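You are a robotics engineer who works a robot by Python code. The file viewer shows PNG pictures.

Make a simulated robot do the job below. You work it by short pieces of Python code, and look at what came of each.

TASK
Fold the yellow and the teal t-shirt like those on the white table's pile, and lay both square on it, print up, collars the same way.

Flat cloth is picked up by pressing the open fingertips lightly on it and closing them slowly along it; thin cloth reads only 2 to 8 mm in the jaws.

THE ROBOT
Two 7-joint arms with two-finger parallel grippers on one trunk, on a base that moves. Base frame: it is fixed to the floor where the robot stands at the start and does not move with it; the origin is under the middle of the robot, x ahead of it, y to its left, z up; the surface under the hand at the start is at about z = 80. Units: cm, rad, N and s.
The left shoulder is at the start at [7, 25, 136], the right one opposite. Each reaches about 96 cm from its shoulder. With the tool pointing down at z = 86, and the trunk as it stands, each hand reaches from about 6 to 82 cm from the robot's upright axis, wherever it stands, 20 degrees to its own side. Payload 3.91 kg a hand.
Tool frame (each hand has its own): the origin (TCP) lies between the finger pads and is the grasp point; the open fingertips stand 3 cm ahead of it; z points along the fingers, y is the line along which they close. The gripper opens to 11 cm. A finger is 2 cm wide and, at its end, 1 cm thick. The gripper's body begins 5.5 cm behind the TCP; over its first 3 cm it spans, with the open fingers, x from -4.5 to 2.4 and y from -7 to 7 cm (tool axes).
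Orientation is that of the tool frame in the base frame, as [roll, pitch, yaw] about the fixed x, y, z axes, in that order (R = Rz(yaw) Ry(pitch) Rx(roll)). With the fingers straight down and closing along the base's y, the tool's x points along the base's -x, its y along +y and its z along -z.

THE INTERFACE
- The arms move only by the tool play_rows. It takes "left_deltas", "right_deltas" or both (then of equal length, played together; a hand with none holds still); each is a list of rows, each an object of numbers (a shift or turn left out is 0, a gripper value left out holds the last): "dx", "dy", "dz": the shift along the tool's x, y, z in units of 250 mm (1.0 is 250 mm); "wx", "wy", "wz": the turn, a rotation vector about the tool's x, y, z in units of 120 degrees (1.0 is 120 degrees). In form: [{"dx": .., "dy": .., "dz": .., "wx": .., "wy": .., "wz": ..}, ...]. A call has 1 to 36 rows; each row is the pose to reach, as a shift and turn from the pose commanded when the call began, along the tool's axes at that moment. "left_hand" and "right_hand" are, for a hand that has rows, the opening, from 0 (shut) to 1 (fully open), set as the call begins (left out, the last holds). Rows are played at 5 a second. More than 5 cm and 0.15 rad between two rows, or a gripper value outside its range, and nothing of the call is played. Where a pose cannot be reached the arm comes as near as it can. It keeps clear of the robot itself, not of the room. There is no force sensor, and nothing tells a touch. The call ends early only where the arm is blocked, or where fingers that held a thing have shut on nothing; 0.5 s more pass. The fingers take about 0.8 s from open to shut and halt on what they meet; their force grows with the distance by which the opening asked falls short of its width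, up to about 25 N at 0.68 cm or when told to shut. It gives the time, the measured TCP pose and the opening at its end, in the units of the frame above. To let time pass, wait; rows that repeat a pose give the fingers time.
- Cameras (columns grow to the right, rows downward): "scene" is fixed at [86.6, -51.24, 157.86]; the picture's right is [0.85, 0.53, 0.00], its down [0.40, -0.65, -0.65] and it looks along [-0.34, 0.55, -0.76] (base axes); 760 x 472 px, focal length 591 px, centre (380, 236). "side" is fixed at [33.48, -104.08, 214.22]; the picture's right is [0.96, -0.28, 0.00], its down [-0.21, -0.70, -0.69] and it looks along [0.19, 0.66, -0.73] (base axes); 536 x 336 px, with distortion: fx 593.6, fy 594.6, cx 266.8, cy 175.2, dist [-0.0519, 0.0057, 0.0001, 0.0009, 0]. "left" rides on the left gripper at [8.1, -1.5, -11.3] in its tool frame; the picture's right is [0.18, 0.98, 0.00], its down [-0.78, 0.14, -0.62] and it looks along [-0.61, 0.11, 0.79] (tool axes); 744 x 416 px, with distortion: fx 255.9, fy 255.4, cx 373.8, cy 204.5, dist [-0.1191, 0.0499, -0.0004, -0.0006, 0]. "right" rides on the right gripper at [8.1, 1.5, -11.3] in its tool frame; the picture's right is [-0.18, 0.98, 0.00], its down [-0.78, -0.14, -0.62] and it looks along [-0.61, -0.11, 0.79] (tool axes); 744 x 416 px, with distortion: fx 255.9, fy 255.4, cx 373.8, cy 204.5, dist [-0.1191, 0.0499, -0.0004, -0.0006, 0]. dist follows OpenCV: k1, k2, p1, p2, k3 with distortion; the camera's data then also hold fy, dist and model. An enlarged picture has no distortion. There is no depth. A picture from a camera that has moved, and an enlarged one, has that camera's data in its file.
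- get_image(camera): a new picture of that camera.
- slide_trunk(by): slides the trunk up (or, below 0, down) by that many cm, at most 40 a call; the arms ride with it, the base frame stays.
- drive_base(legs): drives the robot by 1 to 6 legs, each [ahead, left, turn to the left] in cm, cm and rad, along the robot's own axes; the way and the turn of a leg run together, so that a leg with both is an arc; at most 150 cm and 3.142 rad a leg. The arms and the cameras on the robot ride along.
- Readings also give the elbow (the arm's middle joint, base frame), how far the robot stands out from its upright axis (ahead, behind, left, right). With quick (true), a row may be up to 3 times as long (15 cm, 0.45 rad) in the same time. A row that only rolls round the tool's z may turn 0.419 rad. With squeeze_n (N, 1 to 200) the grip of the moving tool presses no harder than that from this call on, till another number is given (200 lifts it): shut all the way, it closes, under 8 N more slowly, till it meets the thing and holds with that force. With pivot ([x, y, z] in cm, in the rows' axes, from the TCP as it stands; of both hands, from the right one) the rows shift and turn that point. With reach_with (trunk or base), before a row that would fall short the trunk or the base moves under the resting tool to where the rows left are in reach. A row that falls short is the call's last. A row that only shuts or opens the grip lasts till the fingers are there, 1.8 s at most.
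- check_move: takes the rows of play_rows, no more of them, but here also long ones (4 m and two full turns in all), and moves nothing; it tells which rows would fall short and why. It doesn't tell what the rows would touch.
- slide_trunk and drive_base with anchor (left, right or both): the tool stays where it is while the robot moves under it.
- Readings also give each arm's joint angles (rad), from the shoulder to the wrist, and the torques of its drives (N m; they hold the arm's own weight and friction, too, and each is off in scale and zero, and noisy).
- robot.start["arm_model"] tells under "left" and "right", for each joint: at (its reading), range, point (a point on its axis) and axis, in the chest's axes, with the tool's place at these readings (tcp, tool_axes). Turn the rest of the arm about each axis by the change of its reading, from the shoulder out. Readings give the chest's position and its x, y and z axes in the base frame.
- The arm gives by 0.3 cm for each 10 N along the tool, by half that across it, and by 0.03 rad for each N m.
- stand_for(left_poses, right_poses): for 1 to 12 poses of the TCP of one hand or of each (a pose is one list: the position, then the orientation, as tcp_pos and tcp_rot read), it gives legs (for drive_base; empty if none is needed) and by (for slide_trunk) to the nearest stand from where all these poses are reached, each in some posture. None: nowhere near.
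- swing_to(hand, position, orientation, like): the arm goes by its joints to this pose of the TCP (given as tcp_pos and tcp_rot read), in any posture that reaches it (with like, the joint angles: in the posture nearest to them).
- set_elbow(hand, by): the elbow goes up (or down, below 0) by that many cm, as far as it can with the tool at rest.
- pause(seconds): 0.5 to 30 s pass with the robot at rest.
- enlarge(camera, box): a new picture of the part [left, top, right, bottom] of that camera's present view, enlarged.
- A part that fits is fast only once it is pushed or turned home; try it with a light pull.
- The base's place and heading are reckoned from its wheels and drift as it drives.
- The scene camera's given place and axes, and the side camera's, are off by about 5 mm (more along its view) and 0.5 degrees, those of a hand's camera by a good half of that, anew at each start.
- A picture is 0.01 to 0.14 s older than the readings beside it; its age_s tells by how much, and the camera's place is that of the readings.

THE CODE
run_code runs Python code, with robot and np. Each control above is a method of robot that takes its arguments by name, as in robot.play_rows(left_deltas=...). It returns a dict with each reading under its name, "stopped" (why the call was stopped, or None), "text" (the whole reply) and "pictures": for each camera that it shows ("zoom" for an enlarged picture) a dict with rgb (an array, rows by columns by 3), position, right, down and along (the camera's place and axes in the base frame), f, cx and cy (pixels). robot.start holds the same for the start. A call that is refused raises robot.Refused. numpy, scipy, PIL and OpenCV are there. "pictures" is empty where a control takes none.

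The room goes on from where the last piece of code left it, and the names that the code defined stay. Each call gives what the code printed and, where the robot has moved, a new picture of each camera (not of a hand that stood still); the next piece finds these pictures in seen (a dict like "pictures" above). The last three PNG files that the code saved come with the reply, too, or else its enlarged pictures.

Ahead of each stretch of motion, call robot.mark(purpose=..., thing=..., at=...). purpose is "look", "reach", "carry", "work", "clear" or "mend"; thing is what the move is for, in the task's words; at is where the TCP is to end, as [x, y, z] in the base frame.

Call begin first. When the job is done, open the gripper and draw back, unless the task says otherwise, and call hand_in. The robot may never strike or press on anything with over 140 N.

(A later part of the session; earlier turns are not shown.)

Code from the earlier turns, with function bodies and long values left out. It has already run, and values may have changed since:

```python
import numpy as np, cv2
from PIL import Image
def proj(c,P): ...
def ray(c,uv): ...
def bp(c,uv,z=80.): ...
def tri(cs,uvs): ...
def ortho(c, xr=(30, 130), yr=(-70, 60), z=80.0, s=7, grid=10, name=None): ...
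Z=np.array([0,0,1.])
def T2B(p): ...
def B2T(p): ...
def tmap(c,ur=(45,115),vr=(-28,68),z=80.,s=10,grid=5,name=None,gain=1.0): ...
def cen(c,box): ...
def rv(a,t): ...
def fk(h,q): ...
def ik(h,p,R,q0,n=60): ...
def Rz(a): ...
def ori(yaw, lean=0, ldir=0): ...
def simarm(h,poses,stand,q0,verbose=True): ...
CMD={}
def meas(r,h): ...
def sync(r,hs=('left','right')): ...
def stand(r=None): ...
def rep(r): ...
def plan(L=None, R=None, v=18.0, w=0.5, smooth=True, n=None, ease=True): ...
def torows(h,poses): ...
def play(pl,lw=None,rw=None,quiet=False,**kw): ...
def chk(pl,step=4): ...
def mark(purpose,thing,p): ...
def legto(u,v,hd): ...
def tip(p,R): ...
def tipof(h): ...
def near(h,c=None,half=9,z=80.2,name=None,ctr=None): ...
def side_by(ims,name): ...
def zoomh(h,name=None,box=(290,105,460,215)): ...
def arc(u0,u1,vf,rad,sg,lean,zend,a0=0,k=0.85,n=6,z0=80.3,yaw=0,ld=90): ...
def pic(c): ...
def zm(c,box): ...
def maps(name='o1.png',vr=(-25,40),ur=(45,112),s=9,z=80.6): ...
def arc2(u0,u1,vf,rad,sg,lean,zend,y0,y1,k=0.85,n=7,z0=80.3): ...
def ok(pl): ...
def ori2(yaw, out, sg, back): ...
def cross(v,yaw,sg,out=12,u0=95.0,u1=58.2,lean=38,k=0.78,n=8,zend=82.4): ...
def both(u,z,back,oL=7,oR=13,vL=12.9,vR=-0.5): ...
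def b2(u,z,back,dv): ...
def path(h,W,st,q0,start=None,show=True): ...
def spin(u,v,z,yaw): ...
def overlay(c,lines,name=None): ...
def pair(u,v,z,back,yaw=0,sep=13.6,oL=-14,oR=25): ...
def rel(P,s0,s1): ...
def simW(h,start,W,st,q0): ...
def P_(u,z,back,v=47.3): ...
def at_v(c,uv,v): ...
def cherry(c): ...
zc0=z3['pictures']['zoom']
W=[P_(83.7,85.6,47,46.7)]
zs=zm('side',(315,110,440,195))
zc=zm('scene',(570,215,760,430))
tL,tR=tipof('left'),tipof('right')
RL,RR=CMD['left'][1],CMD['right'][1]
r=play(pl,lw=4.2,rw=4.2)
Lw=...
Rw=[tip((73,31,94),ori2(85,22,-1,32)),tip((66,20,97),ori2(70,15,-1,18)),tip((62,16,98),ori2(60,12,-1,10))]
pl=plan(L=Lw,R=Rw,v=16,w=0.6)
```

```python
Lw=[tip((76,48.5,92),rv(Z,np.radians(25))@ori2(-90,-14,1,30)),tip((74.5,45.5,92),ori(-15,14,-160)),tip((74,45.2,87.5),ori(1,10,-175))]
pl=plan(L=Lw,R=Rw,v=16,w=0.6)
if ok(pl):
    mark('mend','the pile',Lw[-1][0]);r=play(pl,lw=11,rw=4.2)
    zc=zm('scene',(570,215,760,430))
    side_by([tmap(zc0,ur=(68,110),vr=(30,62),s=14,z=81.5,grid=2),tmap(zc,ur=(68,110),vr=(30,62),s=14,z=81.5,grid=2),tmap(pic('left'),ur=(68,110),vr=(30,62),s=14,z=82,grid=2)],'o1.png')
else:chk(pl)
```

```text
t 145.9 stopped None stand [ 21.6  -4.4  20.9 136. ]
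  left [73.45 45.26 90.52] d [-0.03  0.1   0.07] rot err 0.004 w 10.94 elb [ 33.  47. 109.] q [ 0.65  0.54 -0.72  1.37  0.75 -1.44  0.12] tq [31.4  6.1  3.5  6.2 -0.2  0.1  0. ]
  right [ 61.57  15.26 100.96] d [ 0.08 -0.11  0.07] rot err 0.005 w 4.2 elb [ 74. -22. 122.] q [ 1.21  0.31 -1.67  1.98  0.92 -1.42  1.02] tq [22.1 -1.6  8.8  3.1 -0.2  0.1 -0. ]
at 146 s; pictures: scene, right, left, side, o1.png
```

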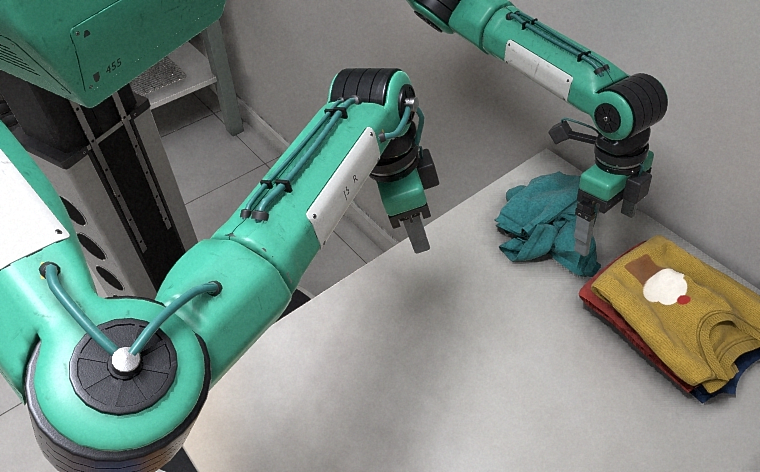

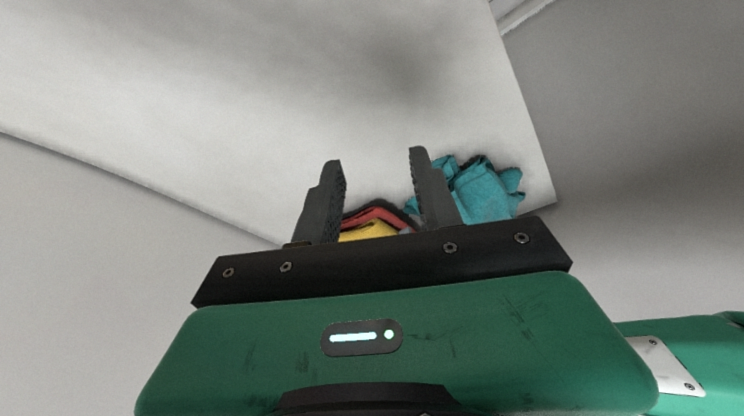

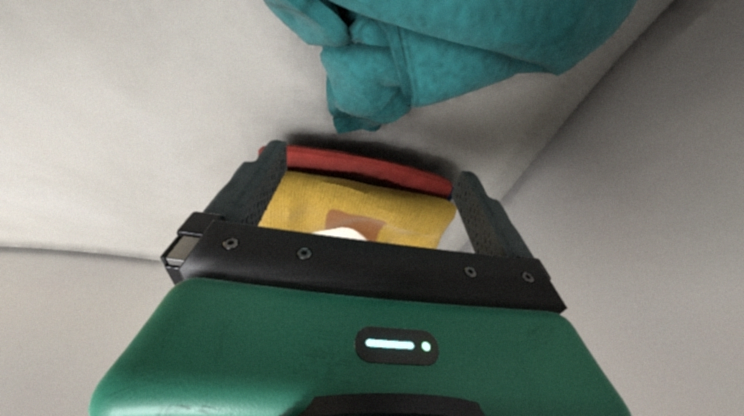

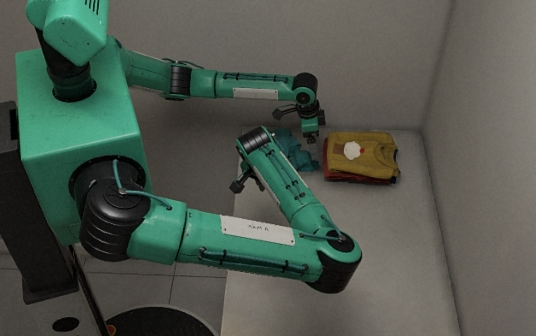

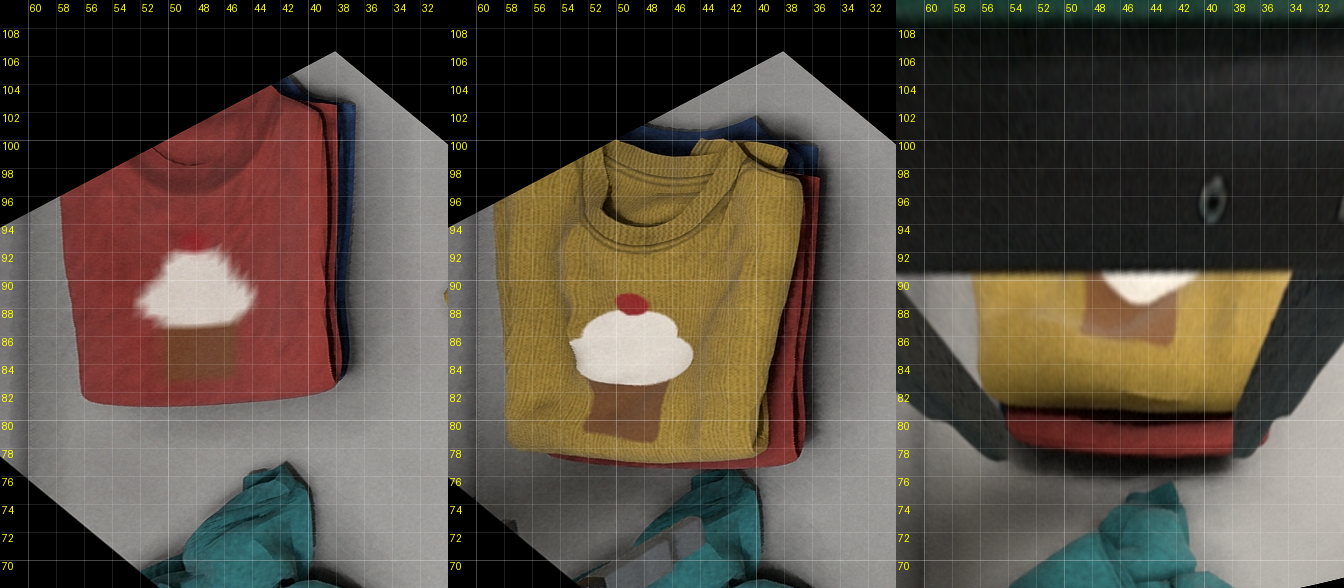

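```python
Lw=[tip((74.4,45.1,81.6),ori(0,8,-178)),tip((76.2,45.2,80.7),ori(0,8,-178)),tip((80.3,46.5,80.7),ori(3,8,-177))]
pl=plan(L=Lw,v=6);chk(pl)
if ok(pl):
    mark('mend','the pile',Lw[-1][0]);r=play(pl)
    zc=zm('scene',(570,215,760,430))
    side_by([tmap(zc0,ur=(68,110),vr=(30,62),s=14,z=81.5,grid=2),tmap(zc,ur=(68,110),vr=(30,62),s=14,z=81.5,grid=2),tmap(zm('side',(315,110,440,195)),ur=(68,110),vr=(30,62),s=14,z=85,grid=2,gain=1.5)],'o1.png')
```

```text
left 13 rows; max err 0.000 max elbow v 47 min elbow z 108 end q [ 0.79  0.32 -0.76  0.84  0.73 -1.26 -0.03] elb [ 41.  42. 110.]
every row is in reach
t 149.2 stopped None stand [ 21.6  -4.4  20.9 136. ]
  left [79.88 46.47 83.76] d [-0.01 -0.01  0.09] rot err 0.006 w 10.94 elb [ 41.  42. 110.] q [ 0.78  0.34 -0.75  0.88  0.72 -1.28 -0.02] tq [36.3  3.   3.   6.7 -0.1  0.2  0. ]
  right [ 61.57  15.25 100.96] d [ 0.08 -0.13  0.07] rot err 0.006 w 4.2 elb [ 74. -22. 122.] q [ 1.21  0.3  -1.67  1.98  0.92 -1.42  1.02] tq [21.7 -0.7  8.8  3.1 -0.2  0.1  0. ]
at 149 s; pictures: scene, left, side, o1.png
```

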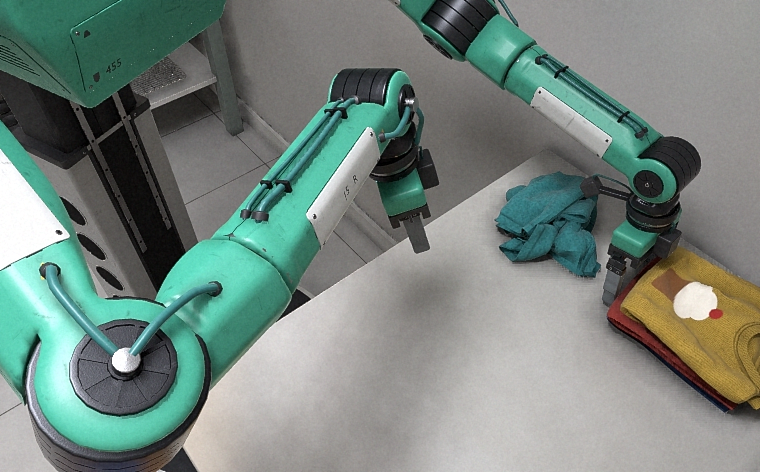

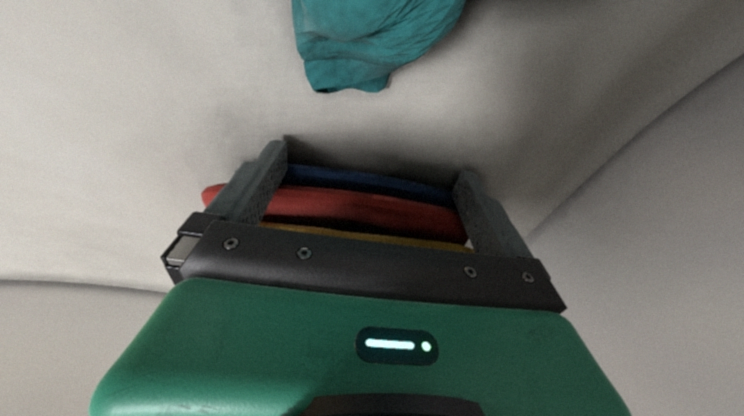

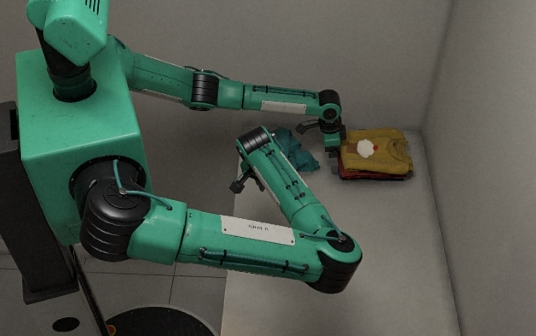

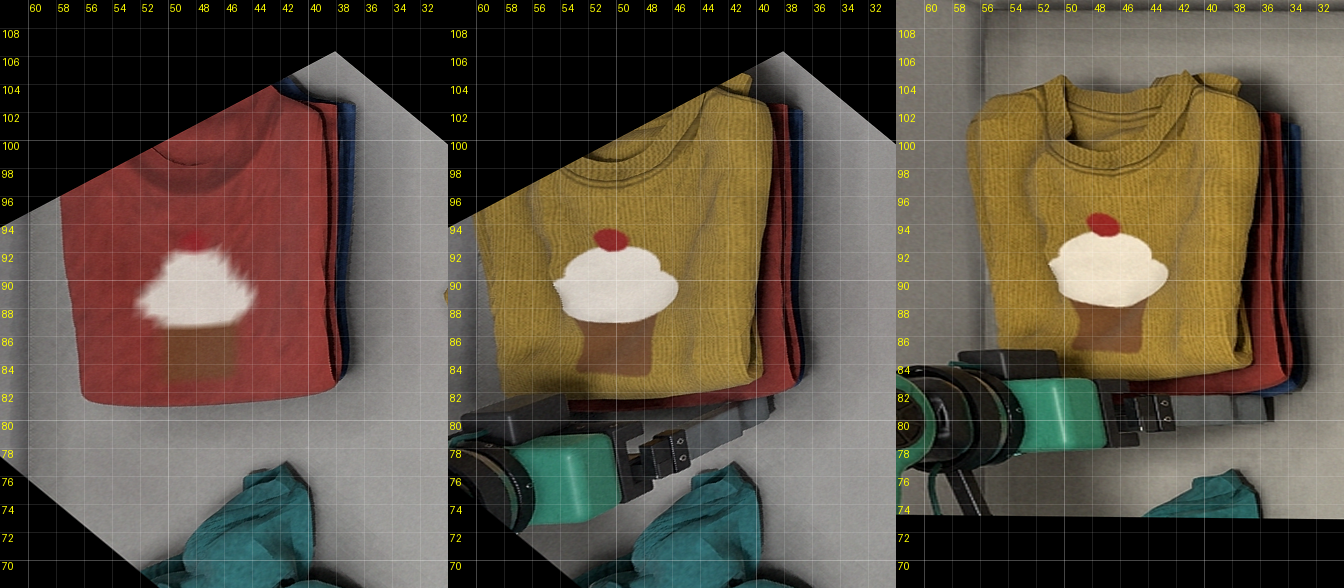

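```python
Lw=[tip((78.3,46.3,82),ori(3,8,-177)),tip((75,45,90),ori(0,8,-175)),tip((66,41.5,94),ori(-10,3,-170))]
pl=plan(L=Lw,v=14);chk(pl)
if ok(pl):
    mark('reach','teal t-shirt',Lw[-1][0]);r=play(pl,lw=6)
    Image.fromarray(zm('left',(230,0,600,210))['rgb']).save('o1.png')
    Image.fromarray(zm('scene',(485,185,585,275))['rgb']).save('o2.png')
    Image.fromarray(zm('right',(400,135,540,230))['rgb']).save('o3.png')
```

```text
left 10 rows; max err 0.000 max elbow v 50 min elbow z 109 end q [ 0.62  0.65 -0.72  1.69  0.85 -1.71  0.11] elb [ 29.  50. 110.]
every row is in reach
t 152.4 stopped None stand [ 21.5  -4.4  20.9 135.9]
  left [65.8  41.49 97.03] d [-0.04  0.01  0.03] rot err 0.003 w 5.95 elb [ 29.  50. 111.] q [ 0.62  0.66 -0.73  1.71  0.86 -1.71  0.12] tq [28.4  6.8  4.5  4.7 -0.4  0.2  0.1]
  right [ 61.56  15.28 100.96] d [ 0.07 -0.09  0.07] rot err 0.006 w 4.2 elb [ 74. -22. 122.] q [ 1.21  0.31 -1.67  1.98  0.92 -1.42  1.02] tq [21.7 -1.4  8.9  3.2 -0.2  0.1  0. ]
at 152 s; pictures: scene, left, side, o1.png, o2.png, o3.png
```

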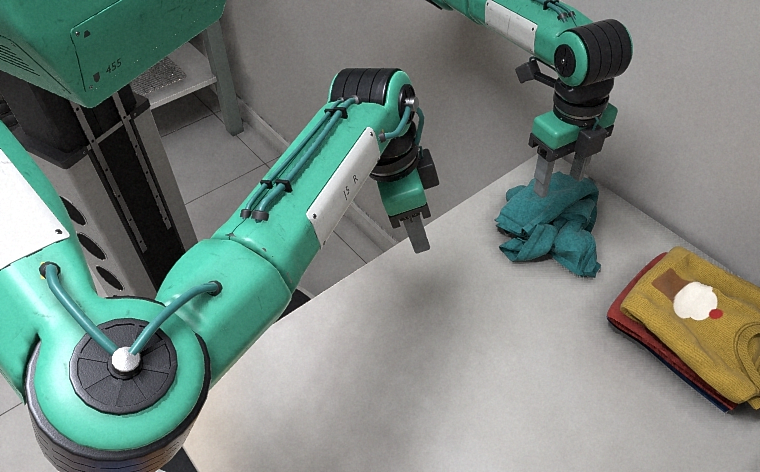

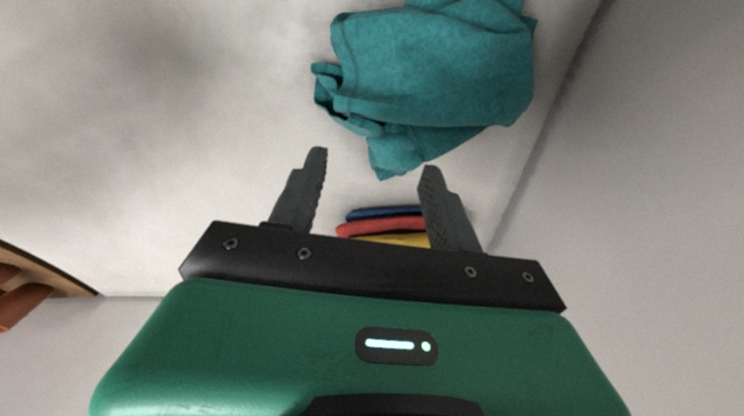

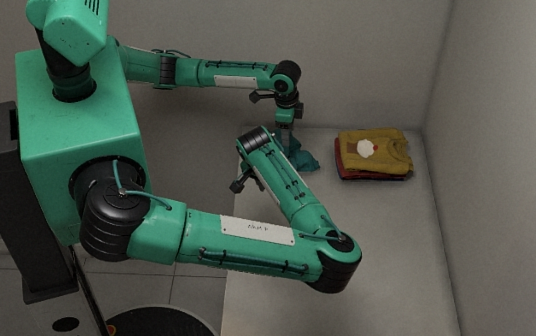

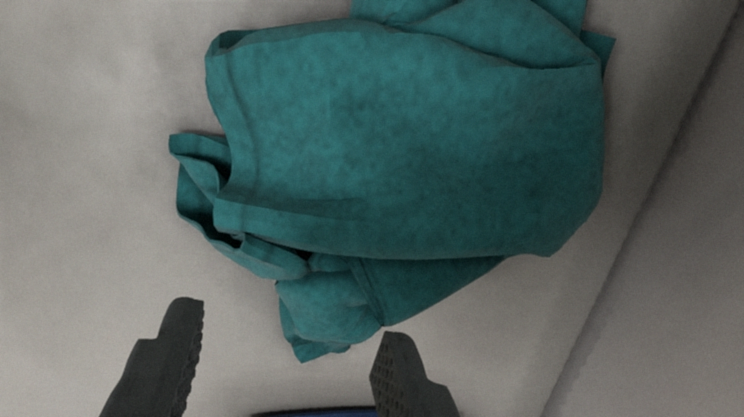

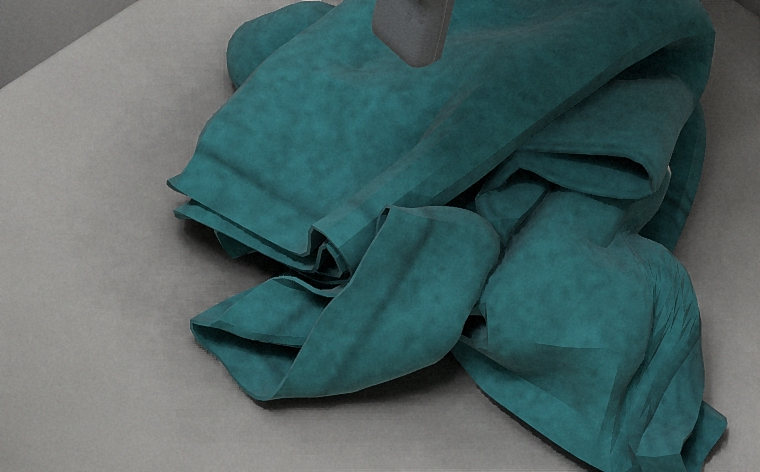

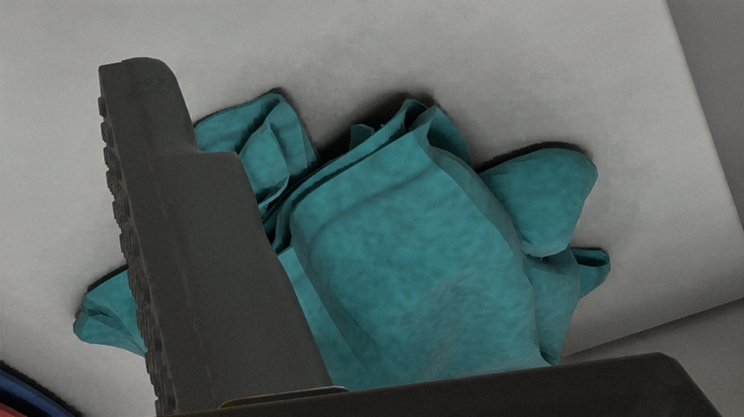

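```python
def br(c,g=1.0,gam=0.65):return Image.fromarray(np.clip(255*(c['rgb']/255.*g)**gam,0,255).astype(np.uint8))
tS=zm('scene',(485,205,570,270));tL_=zm('left',(295,5,400,145));tR_=zm('right',(420,140,500,200))
br(tS,1.3).resize((1368,850),Image.LANCZOS).save('o1.png');br(tL_,1.3).crop((150,0,600,417)).resize((900,834),Image.LANCZOS).save('o2.png');br(tR_,1.3).resize((1190,667),Image.LANCZOS).save('o3.png')
```

```text
at 152 s; pictures: o1.png, o2.png, o3.png
```

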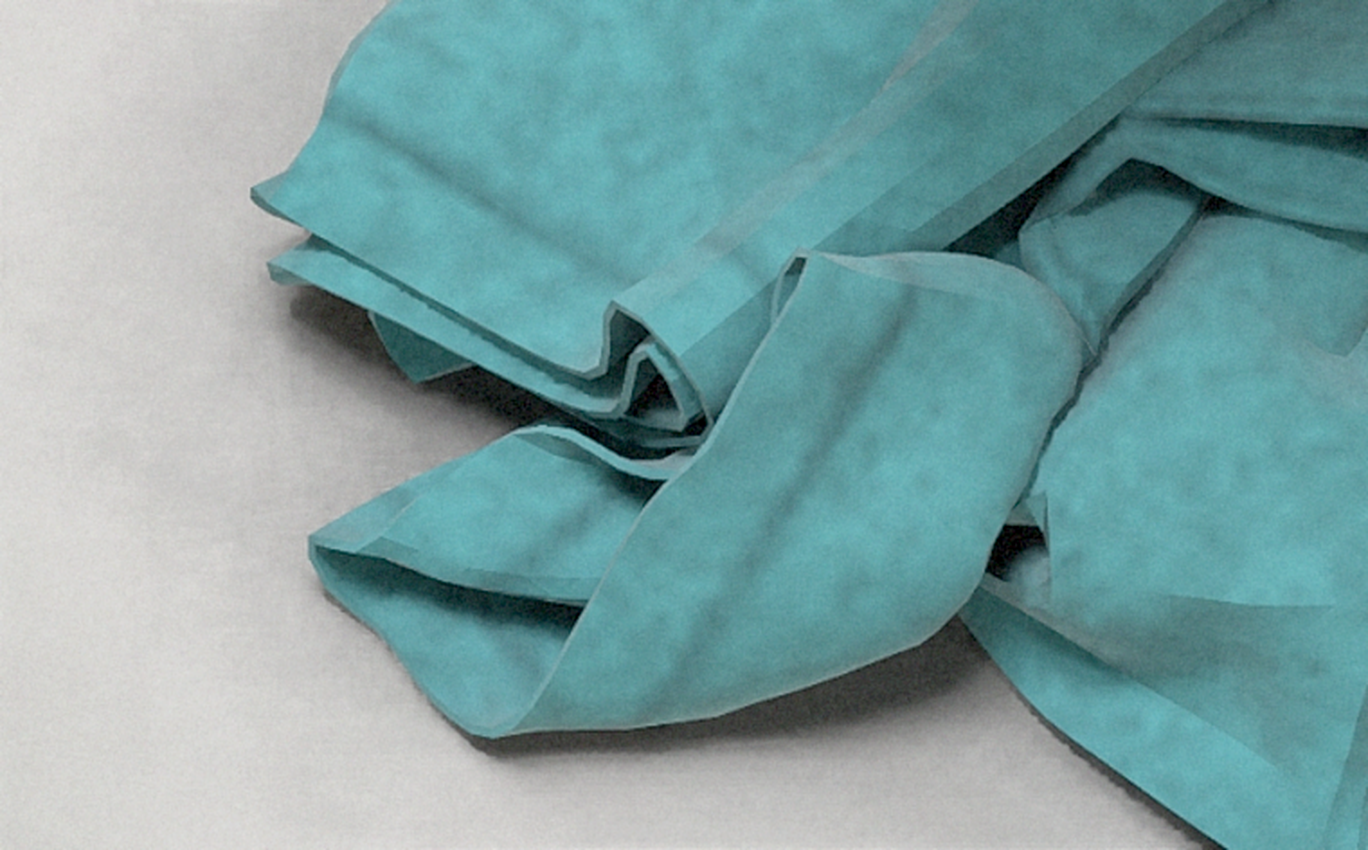

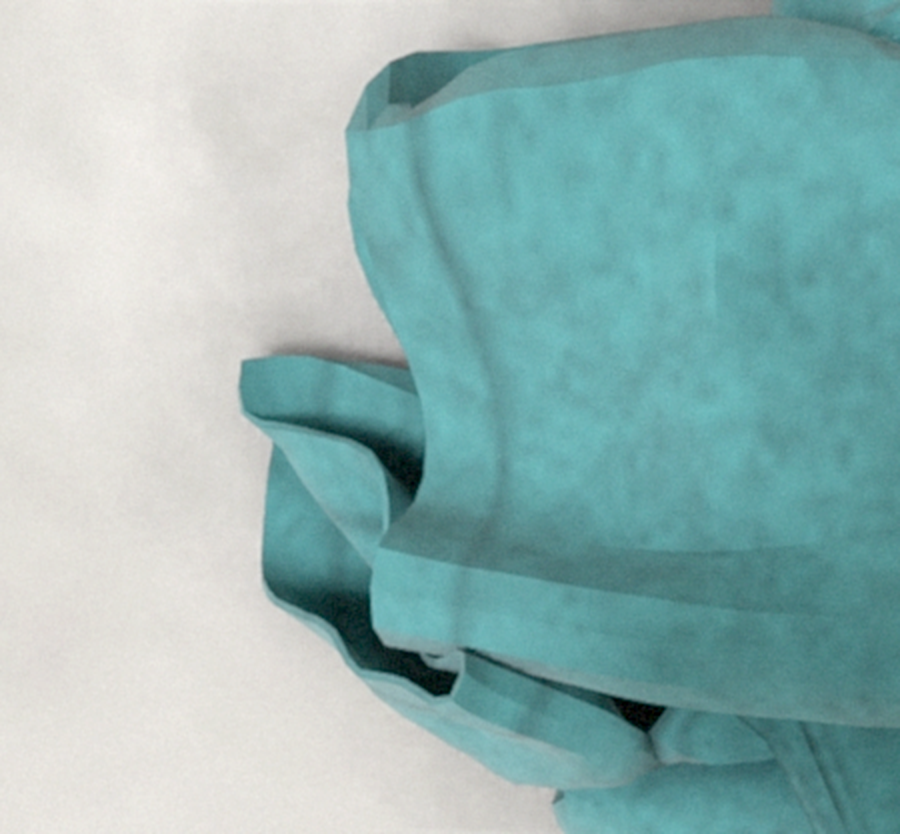

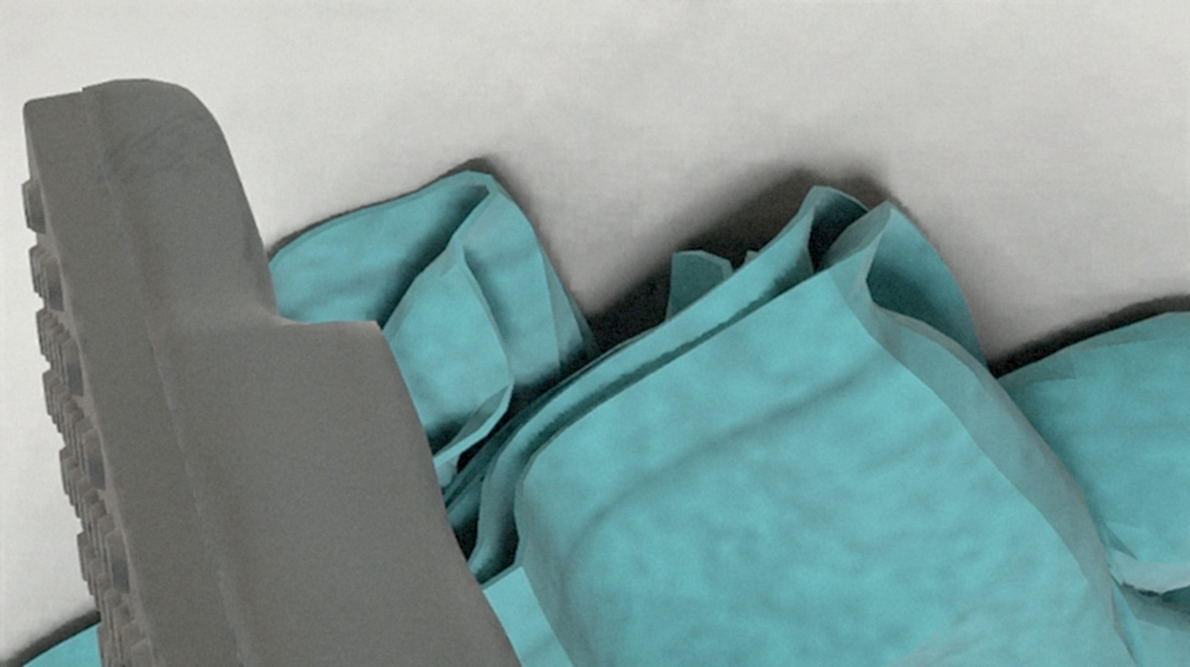

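```python
for nm,cs,uv in [('V',[tS,tL_,tR_],[[172,301],[271,200],[299,108]]),('B',[tS,tL_],[[272,408],[282.5,295]]),('C',[tS,tL_],[[446,142],[380,335]]),('A',[tS,tL_],[[296,237],[335,222]]),('flap',[tS,tL_,tR_],[[140,106],[324,66],[553,127]]),('under',[tS,tR_],[[232,211],[420,157]])]:
    P,e=tri(cs,uv);print(nm,np.round(B2T(P),1),np.round(e,1))
def enh(c,sig=25,k=3.0):
    g=cv2.GaussianBlur(c['rgb'][...,1].astype(np.float32),(0,0),1.0);l=np.log(g+4)
    d=l-cv2.medianBlur((l*40).astype(np.uint8),2*sig+1).astype(np.float32)/40
    return Image.fromarray(np.clip(128+d*k*200,0,255).astype(np.uint8))
enh(tS,12).resize((1368,850),Image.LANCZOS).save('o1.png')
enh(zm('left',(290,0,560,190)),12).resize((1368,767),Image.LANCZOS).save('o2.png')
```

```text
V [62.5 35.2 80.5] [14.9 17.3 17.5]
B [66.1 35.  80.5] [14.8  9.4]
C [65.6 39.3 86.3] [1.2 0.8]
A [63.4 37.7 82.2] [2.8 2.2]
flap [58.4 37.8 82. ] [13.1 28.4 31.5]
under [60.9 38.9 79.8] [6.1 6.1]
at 152 s; pictures: o1.png, o2.png
```

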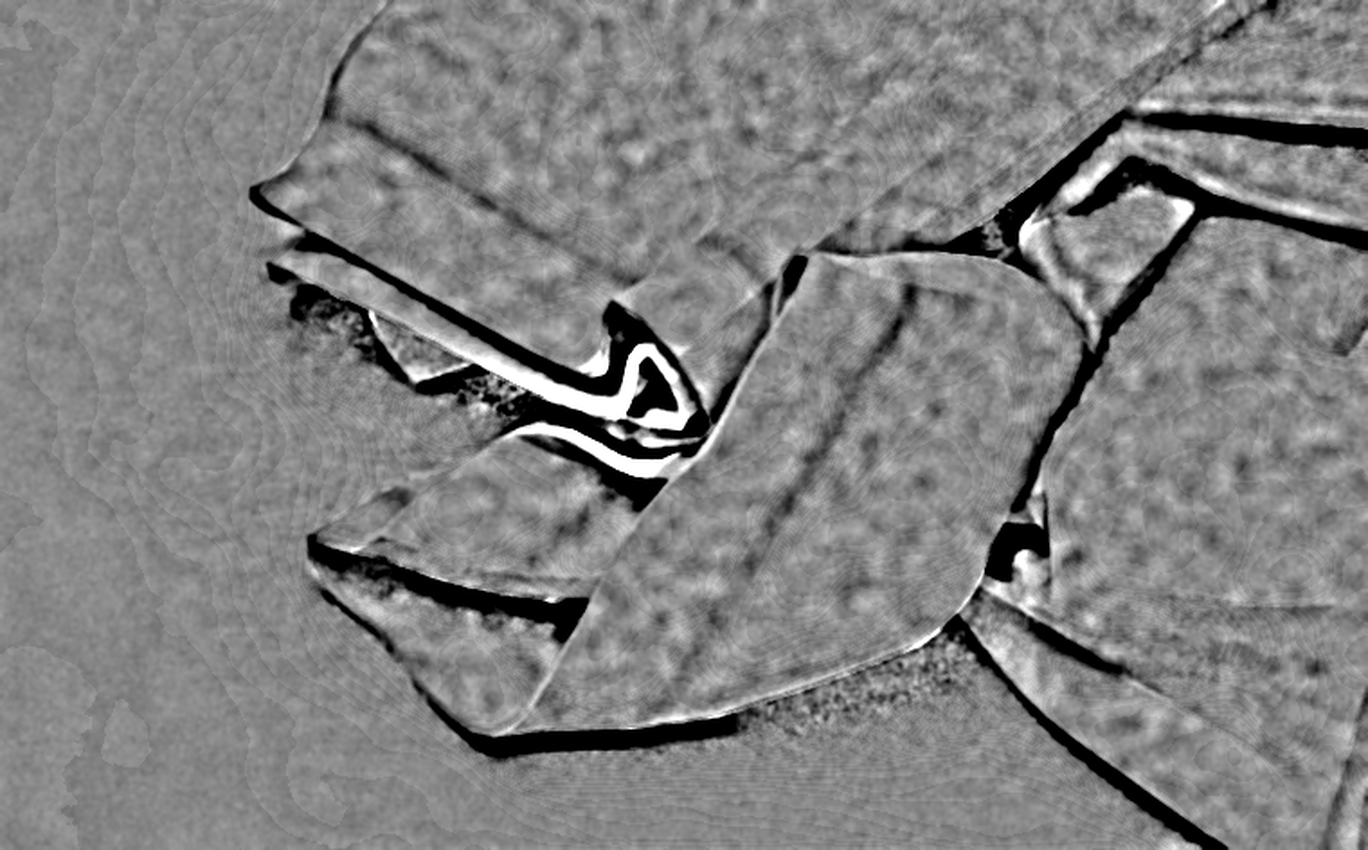

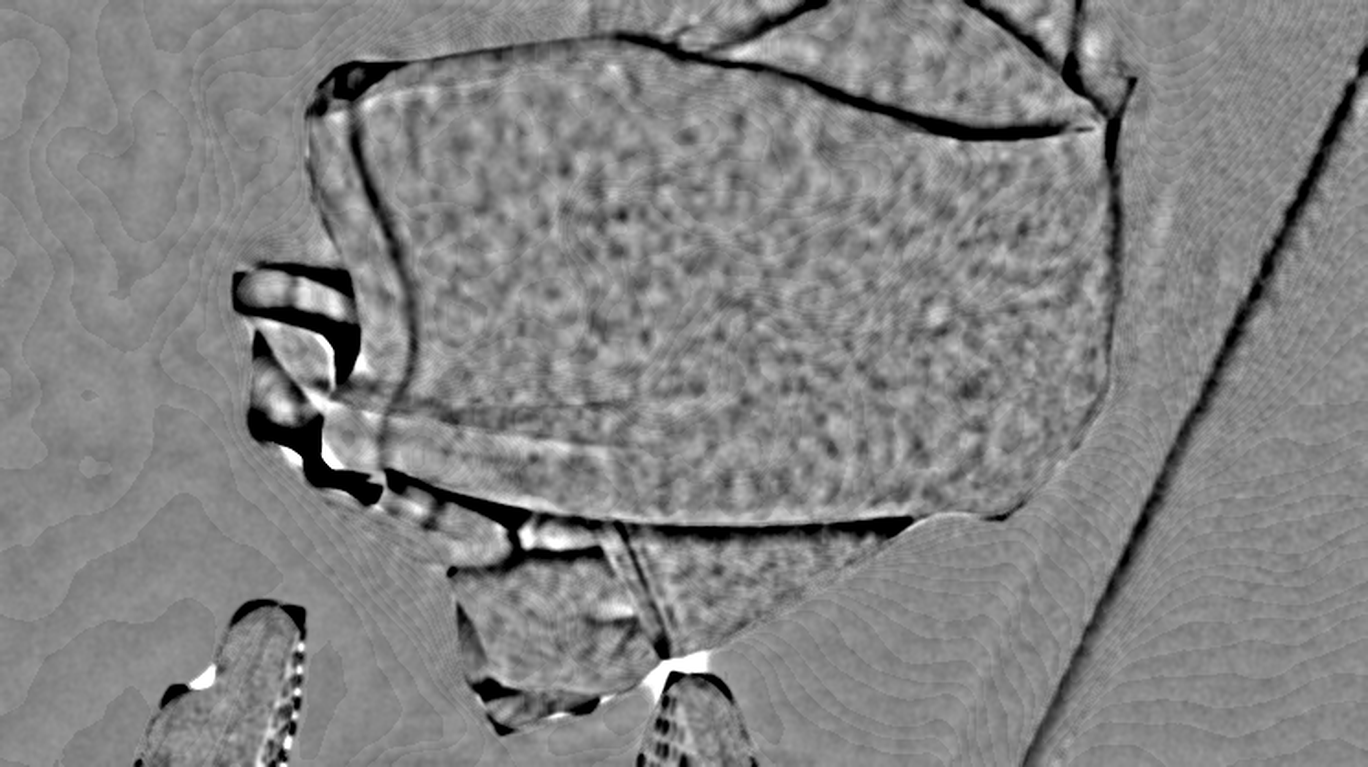

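```python
Lw=[tip((63.5,37.5,91),ori(-60,3,-120)),tip((62.7,35.9,85.5),ori(-90,6,-90))]
pl=plan(L=Lw,R=[tip((60,6,98),ori2(55,10,-1,10))],v=14,w=0.65);chk(pl)
if ok(pl):
    mark('reach','teal t-shirt',Lw[-1][0]);r=play(pl,lw=3.8)
    zl=zm('left',(270,40,520,220));br(zl,1.3).save('o1.png')
    near('left',z=80.8,name='o2.png')
```

```text
left 13 rows; max err 0.000 max elbow v 52 min elbow z 111 end q [ 0.69  0.67 -1.13  1.7   0.81 -1.54 -1.03] elb [ 30.  51. 112.]
right 13 rows; max err 0.000 max elbow v -22 min elbow z 122 end q [ 1.17  0.51 -1.71  2.22  0.86 -1.46  1.15] elb [ 74. -30. 122.]
every row is in reach
t 156.0 stopped None stand [ 21.5  -4.5  20.9 136. ]
  left [62.68 35.51 88.6 ] d [-0.02 -0.07  0.12] rot err 0.002 w 3.74 elb [ 30.  51. 112.] q [ 0.68  0.68 -1.12  1.72  0.81 -1.55 -1.02] tq [26.9  5.2  4.9  6.2 -0.2 -0.2 -0. ]
  right [ 59.51   5.4  100.99] d [ 0.02 -0.07  0.08] rot err 0.005 w 4.2 elb [ 74. -31. 122.] q [ 1.17  0.51 -1.7   2.24  0.85 -1.47  1.16] tq [19.3  0.3  7.8  3.7 -0.1 -0.   0. ]
at 156 s; pictures: scene, right, left, side, o1.png, o2.png
```

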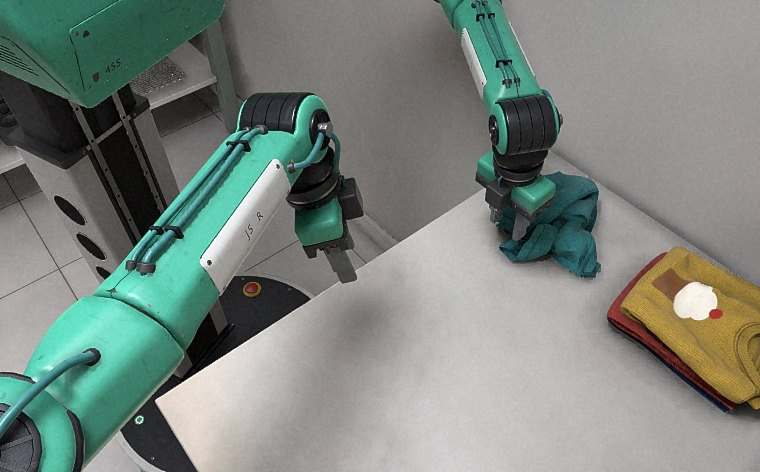

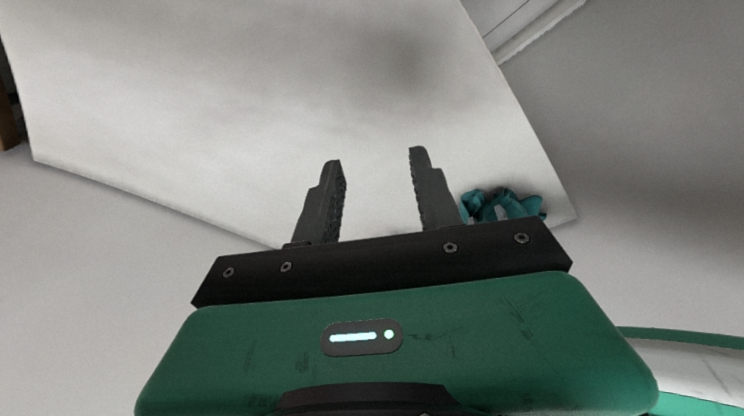

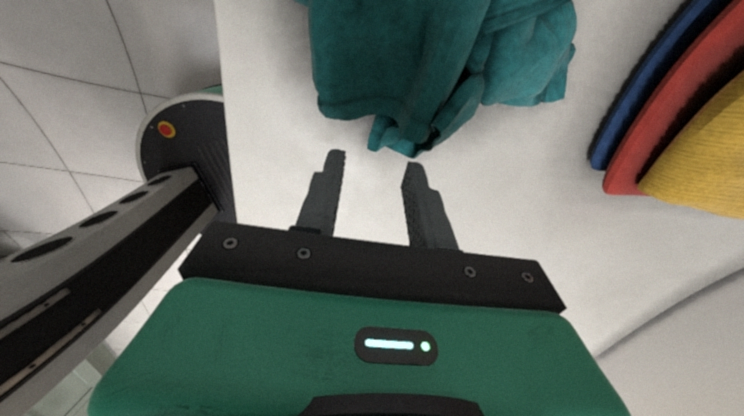

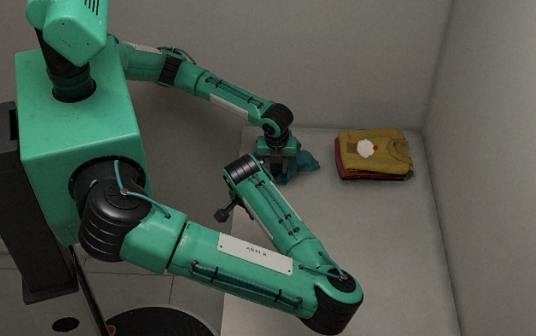

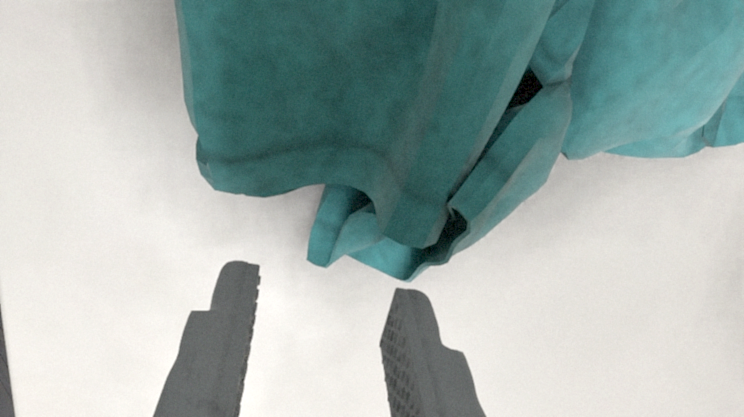

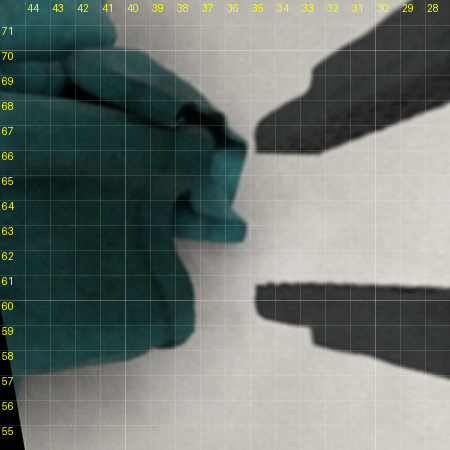

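```python
g=np.array([63.05,36.3,79.8])
mark('reach','teal t-shirt',g+3*Z)
r=play(plan(L=[tip(g+[0,-0.3,2],ori(-90,6,-90)),tip(g,ori(-90,5,-90))],n=6),lw=3.1)
a=br(zm('left',(290,90,470,210)),1.3)
pl=plan(L=[tip(g+[0.3,0,0],ori(-90,5,-90))],n=3,ease=False);pl={h:x+[x[-1]]*2 for h,x in pl.items()}
r=play(pl,lw=0,squeeze_n=14)
side_by([a,br(zm('left',(290,90,470,210)),1.3)],'o1.png')
```

```text
t 157.5 stopped None stand [ 21.5  -4.5  20.9 136. ]
  left [63.05 35.98 83.03] d [ 0.   -0.06  0.24] rot err 0.004 w 3.14 elb [ 30.  49. 110.] q [ 0.64  0.64 -1.14  1.58  0.78 -1.44 -1.08] tq [23.2  4.9  3.9  4.3 -0.2  0.1  0. ]
  right [ 59.48   5.39 101.01] d [-0.   -0.09  0.1 ] rot err 0.005 w 4.2 elb [ 74. -31. 122.] q [ 1.17  0.51 -1.7   2.24  0.85 -1.47  1.16] tq [18.9  0.7  7.4  3.5 -0.2  0.1 -0. ]
t 160.0 stopped None stand [ 21.5  -4.5  20.9 136. ]
  left [63.29 36.01 83.02] d [-0.06 -0.03  0.23] rot err 0.005 w 0.3 elb [ 30.  49. 110.] q [ 0.64  0.64 -1.14  1.58  0.78 -1.43 -1.08] tq [24.1  4.8  3.2  4.9 -0.2  0.1 -0.1]
  right [ 59.55   5.41 100.98] d [ 0.06 -0.07  0.07] rot err 0.006 w 4.2 elb [ 74. -31. 122.] q [ 1.17  0.51 -1.7   2.23  0.85 -1.47  1.16] tq [19.3  0.5  7.7  3.6 -0.1  0.1 -0. ]
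at 160 s; pictures: scene, left, side, o1.png
```

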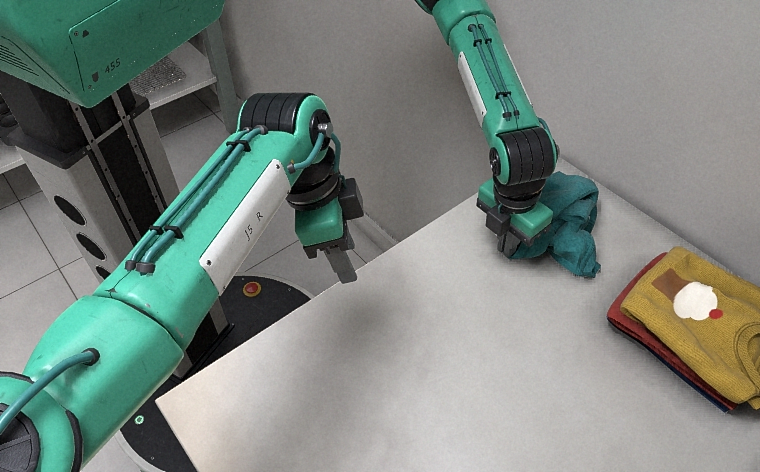

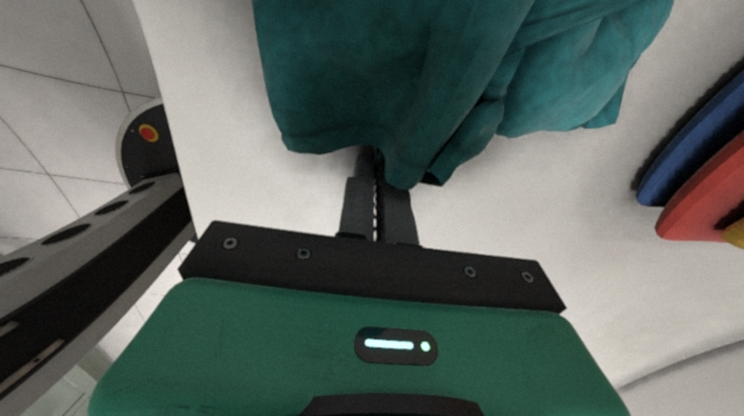

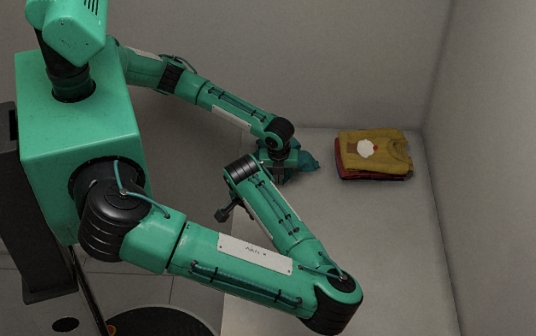

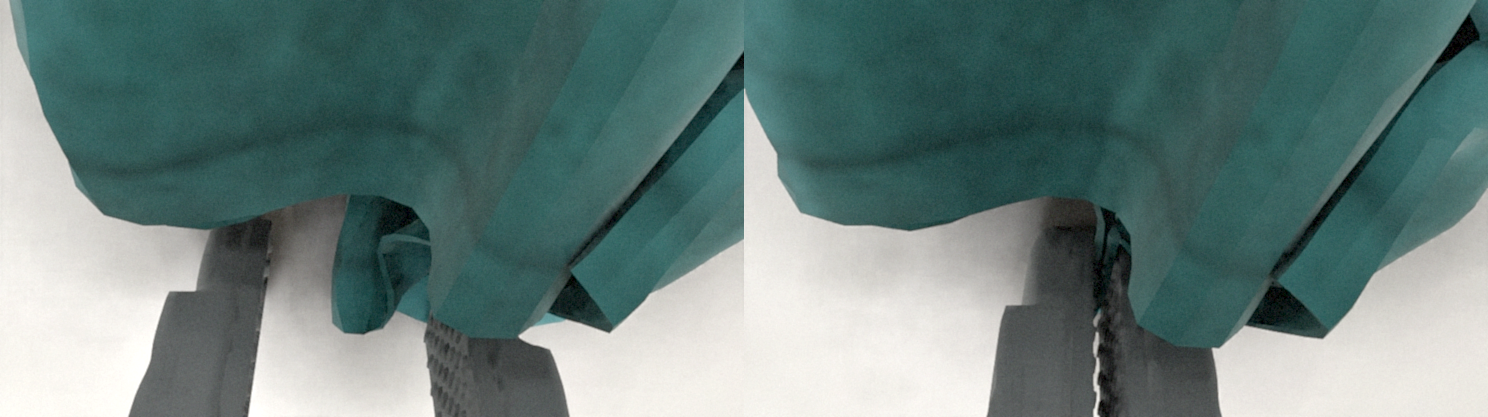

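```python
Lw=[tip((63.5,30,85),ori(-90,5,-90)),tip((65,24,98),ori(-85,5,-130)),tip((67,21,112),ori(-80,10,170)),tip((68,20,125),ori(-75,18,165))]
Rw=[tip((58,-4,99),ori2(55,10,-1,10)),tip((57,-10,100),ori2(55,12,-1,10)),tip((57,-12,100),ori2(55,14,-1,10)),tip((57,-13,100),ori2(55,15,-1,10))]
pl=plan(L=Lw,R=Rw,v=16);chk(pl)
if ok(pl):
    mark('work','teal t-shirt',Lw[-1][0]);r=play(pl,squeeze_n=25)
```

```text
left 19 rows; max err 0.000 max elbow v 49 min elbow z 110 end q [ 1.19  0.4  -0.84  2.03  1.22 -2.01 -0.34] elb [ 46.  47. 123.]
right 19 rows; max err 0.092 max elbow v -31 min elbow z 108 end q [ 0.14  0.97 -0.71  2.51  0.71 -1.51  0.5 ] elb [ 52. -54. 113.]
right hand would fall short: row 6, 7, 8, 9, 10, 11, 12, 13, 14, 15, 16, 17, 18, 19 (row 6: joint 4 at its end (1 is at the shoulder); short by 0.3 cm and 0.0 rad; the last pose is in reach with the trunk moved by 10.0 cm; with reach_with the robot looks for a place from which the rows are in reach)
at 160 s; pictures: scene, side
```

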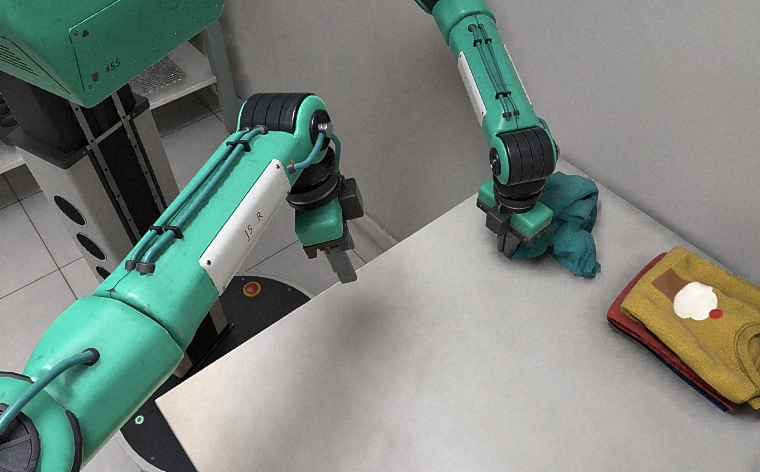

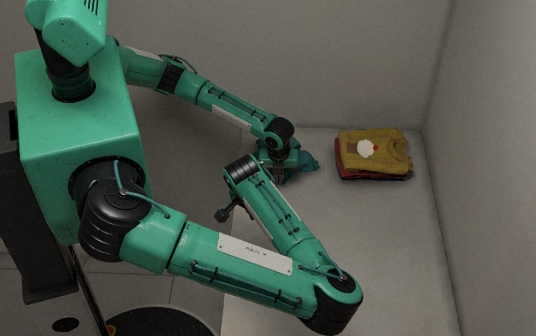

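```python
Rw=[tip((63,0,94),ori2(65,12,-1,5)),tip((66,-5,91),ori2(75,16,-1,3)),tip((68,-8,89),ori2(85,20,-1,0)),tip((68,-9,88),ori2(90,24,-1,0))]
pl=plan(L=Lw,R=Rw,v=16);chk(pl)
if ok(pl):
    mark('work','teal t-shirt',Lw[-1][0]+14*Z);r=play(pl,squeeze_n=25)
    if r['left_width']>0.1:
        r=robot.slide_trunk(by=14);sync(r);rep(r)
```

```text
left 18 rows; max err 0.000 max elbow v 49 min elbow z 110 end q [ 1.19  0.4  -0.84  2.03  1.22 -2.01 -0.34] elb [ 46.  47. 123.]
right 18 rows; max err 0.000 max elbow v -31 min elbow z 122 end q [ 1.15  1.05 -1.93  2.07  0.98 -0.66  0.01] elb [ 67. -50. 127.]
every row is in reach
t 164.8 stopped None stand [ 21.6  -4.6  20.9 135.9]
  left [ 67.09  20.16 127.75] d [-0.02 -0.08 -0.1 ] rot err 0.004 w 0.29 elb [ 44.  52. 132.] q [ 1.44  0.56 -1.13  2.05  1.4  -1.73 -0.25] tq [32.5  0.3  5.  -0.  -0.6  0.3 -0.1]
  right [ 68.05 -10.28  90.73] d [ 0.05 -0.06 -0.01] rot err 0.002 w 4.2 elb [ 67. -50. 126.] q [ 1.15  1.05 -1.92  2.09  0.96 -0.67  0.03] tq [15.   4.7  7.1  4.1 -0.   0.3  0. ]
t 167.3 stopped None stand [ 21.7  -4.6  20.9 149.8]
  left [ 67.16  20.18 141.65] d [0. 0. 0.] rot err 0.000 w 0.29 elb [ 44.  52. 146.] q [ 1.44  0.56 -1.13  2.06  1.4  -1.73 -0.25] tq [32.8 -0.3  5.8 -0.5 -0.3  0.1  0.1]
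  right [ 68.1  -10.29 104.65] d [0. 0. 0.] rot err 0.000 w 4.2 elb [ 67. -50. 140.] q [ 1.15  1.05 -1.93  2.09  0.96 -0.66  0.03] tq [15.9  5.6  7.   4.3  0.1  0.3  0. ]
at 167 s; pictures: scene, right, left, side
```

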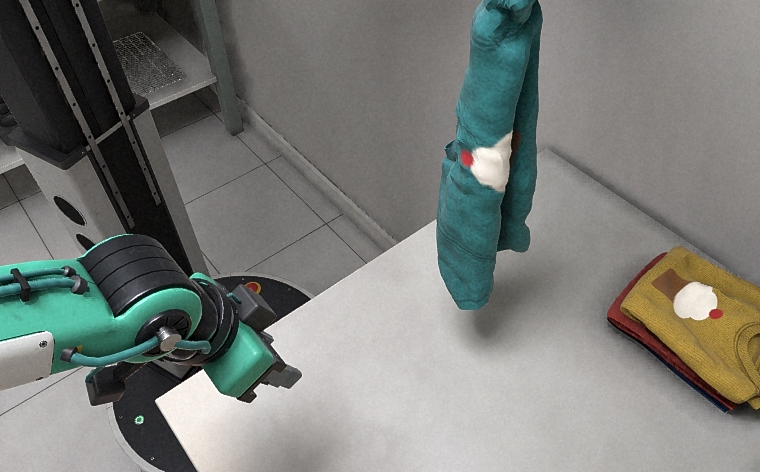

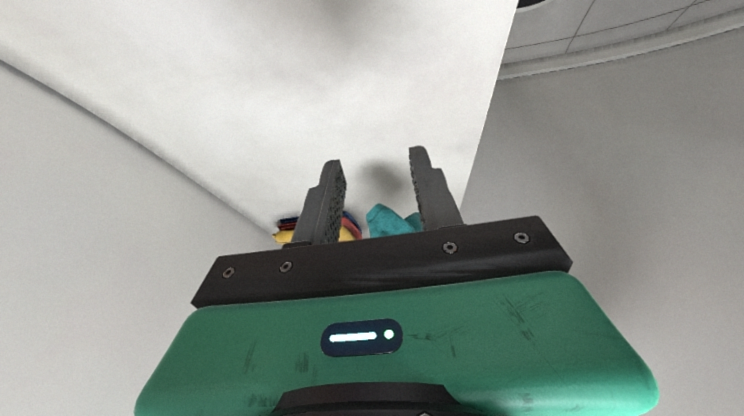

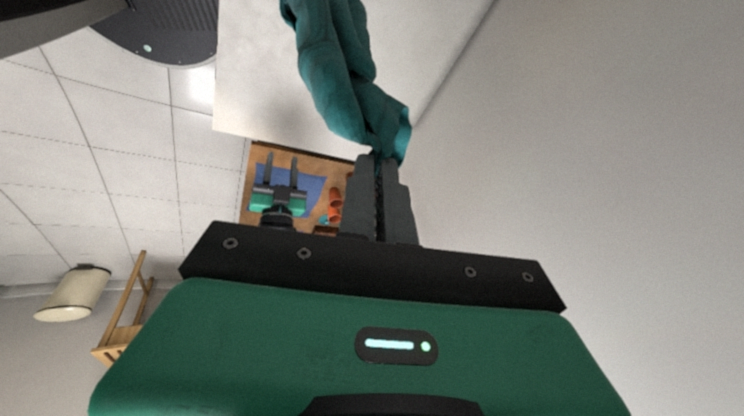

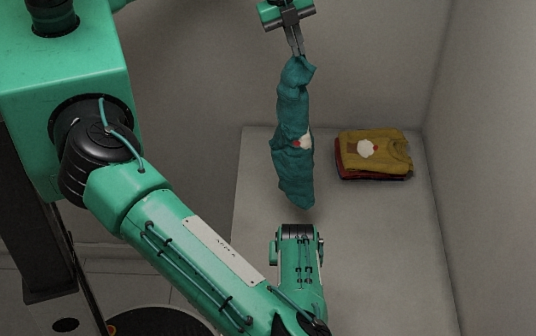

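```python
S12=seen
a1=zm('scene',(410,0,570,170));a2=zm('scene',(410,130,570,320));b1=zm('side',(255,40,335,130));b2_=zm('side',(255,125,335,215))
c1=zm('left',(270,0,440,175));c2=zm('right',(340,185,440,245))
def crop(I,f=0.55):w=I.width;return I.crop((int(w*(1-f)/2),0,int(w*(1+f)/2),I.height))
def col(ims):
    I=Image.new('RGB',(max(i.width for i in ims),sum(i.height for i in ims)));y=0
    for i in ims:I.paste(i,(0,y));y+=i.height
    return I
side_by([col([crop(br(a1,1.3)),crop(br(a2,1.3))]),col([crop(br(b1,1.8)),crop(br(b2_,1.8))]).resize((413,944))],'o1.png')
side_by([br(c1,1.3),br(c2,1.1)],'o2.png')
```

```text
at 168 s; pictures: o1.png, o2.png
```

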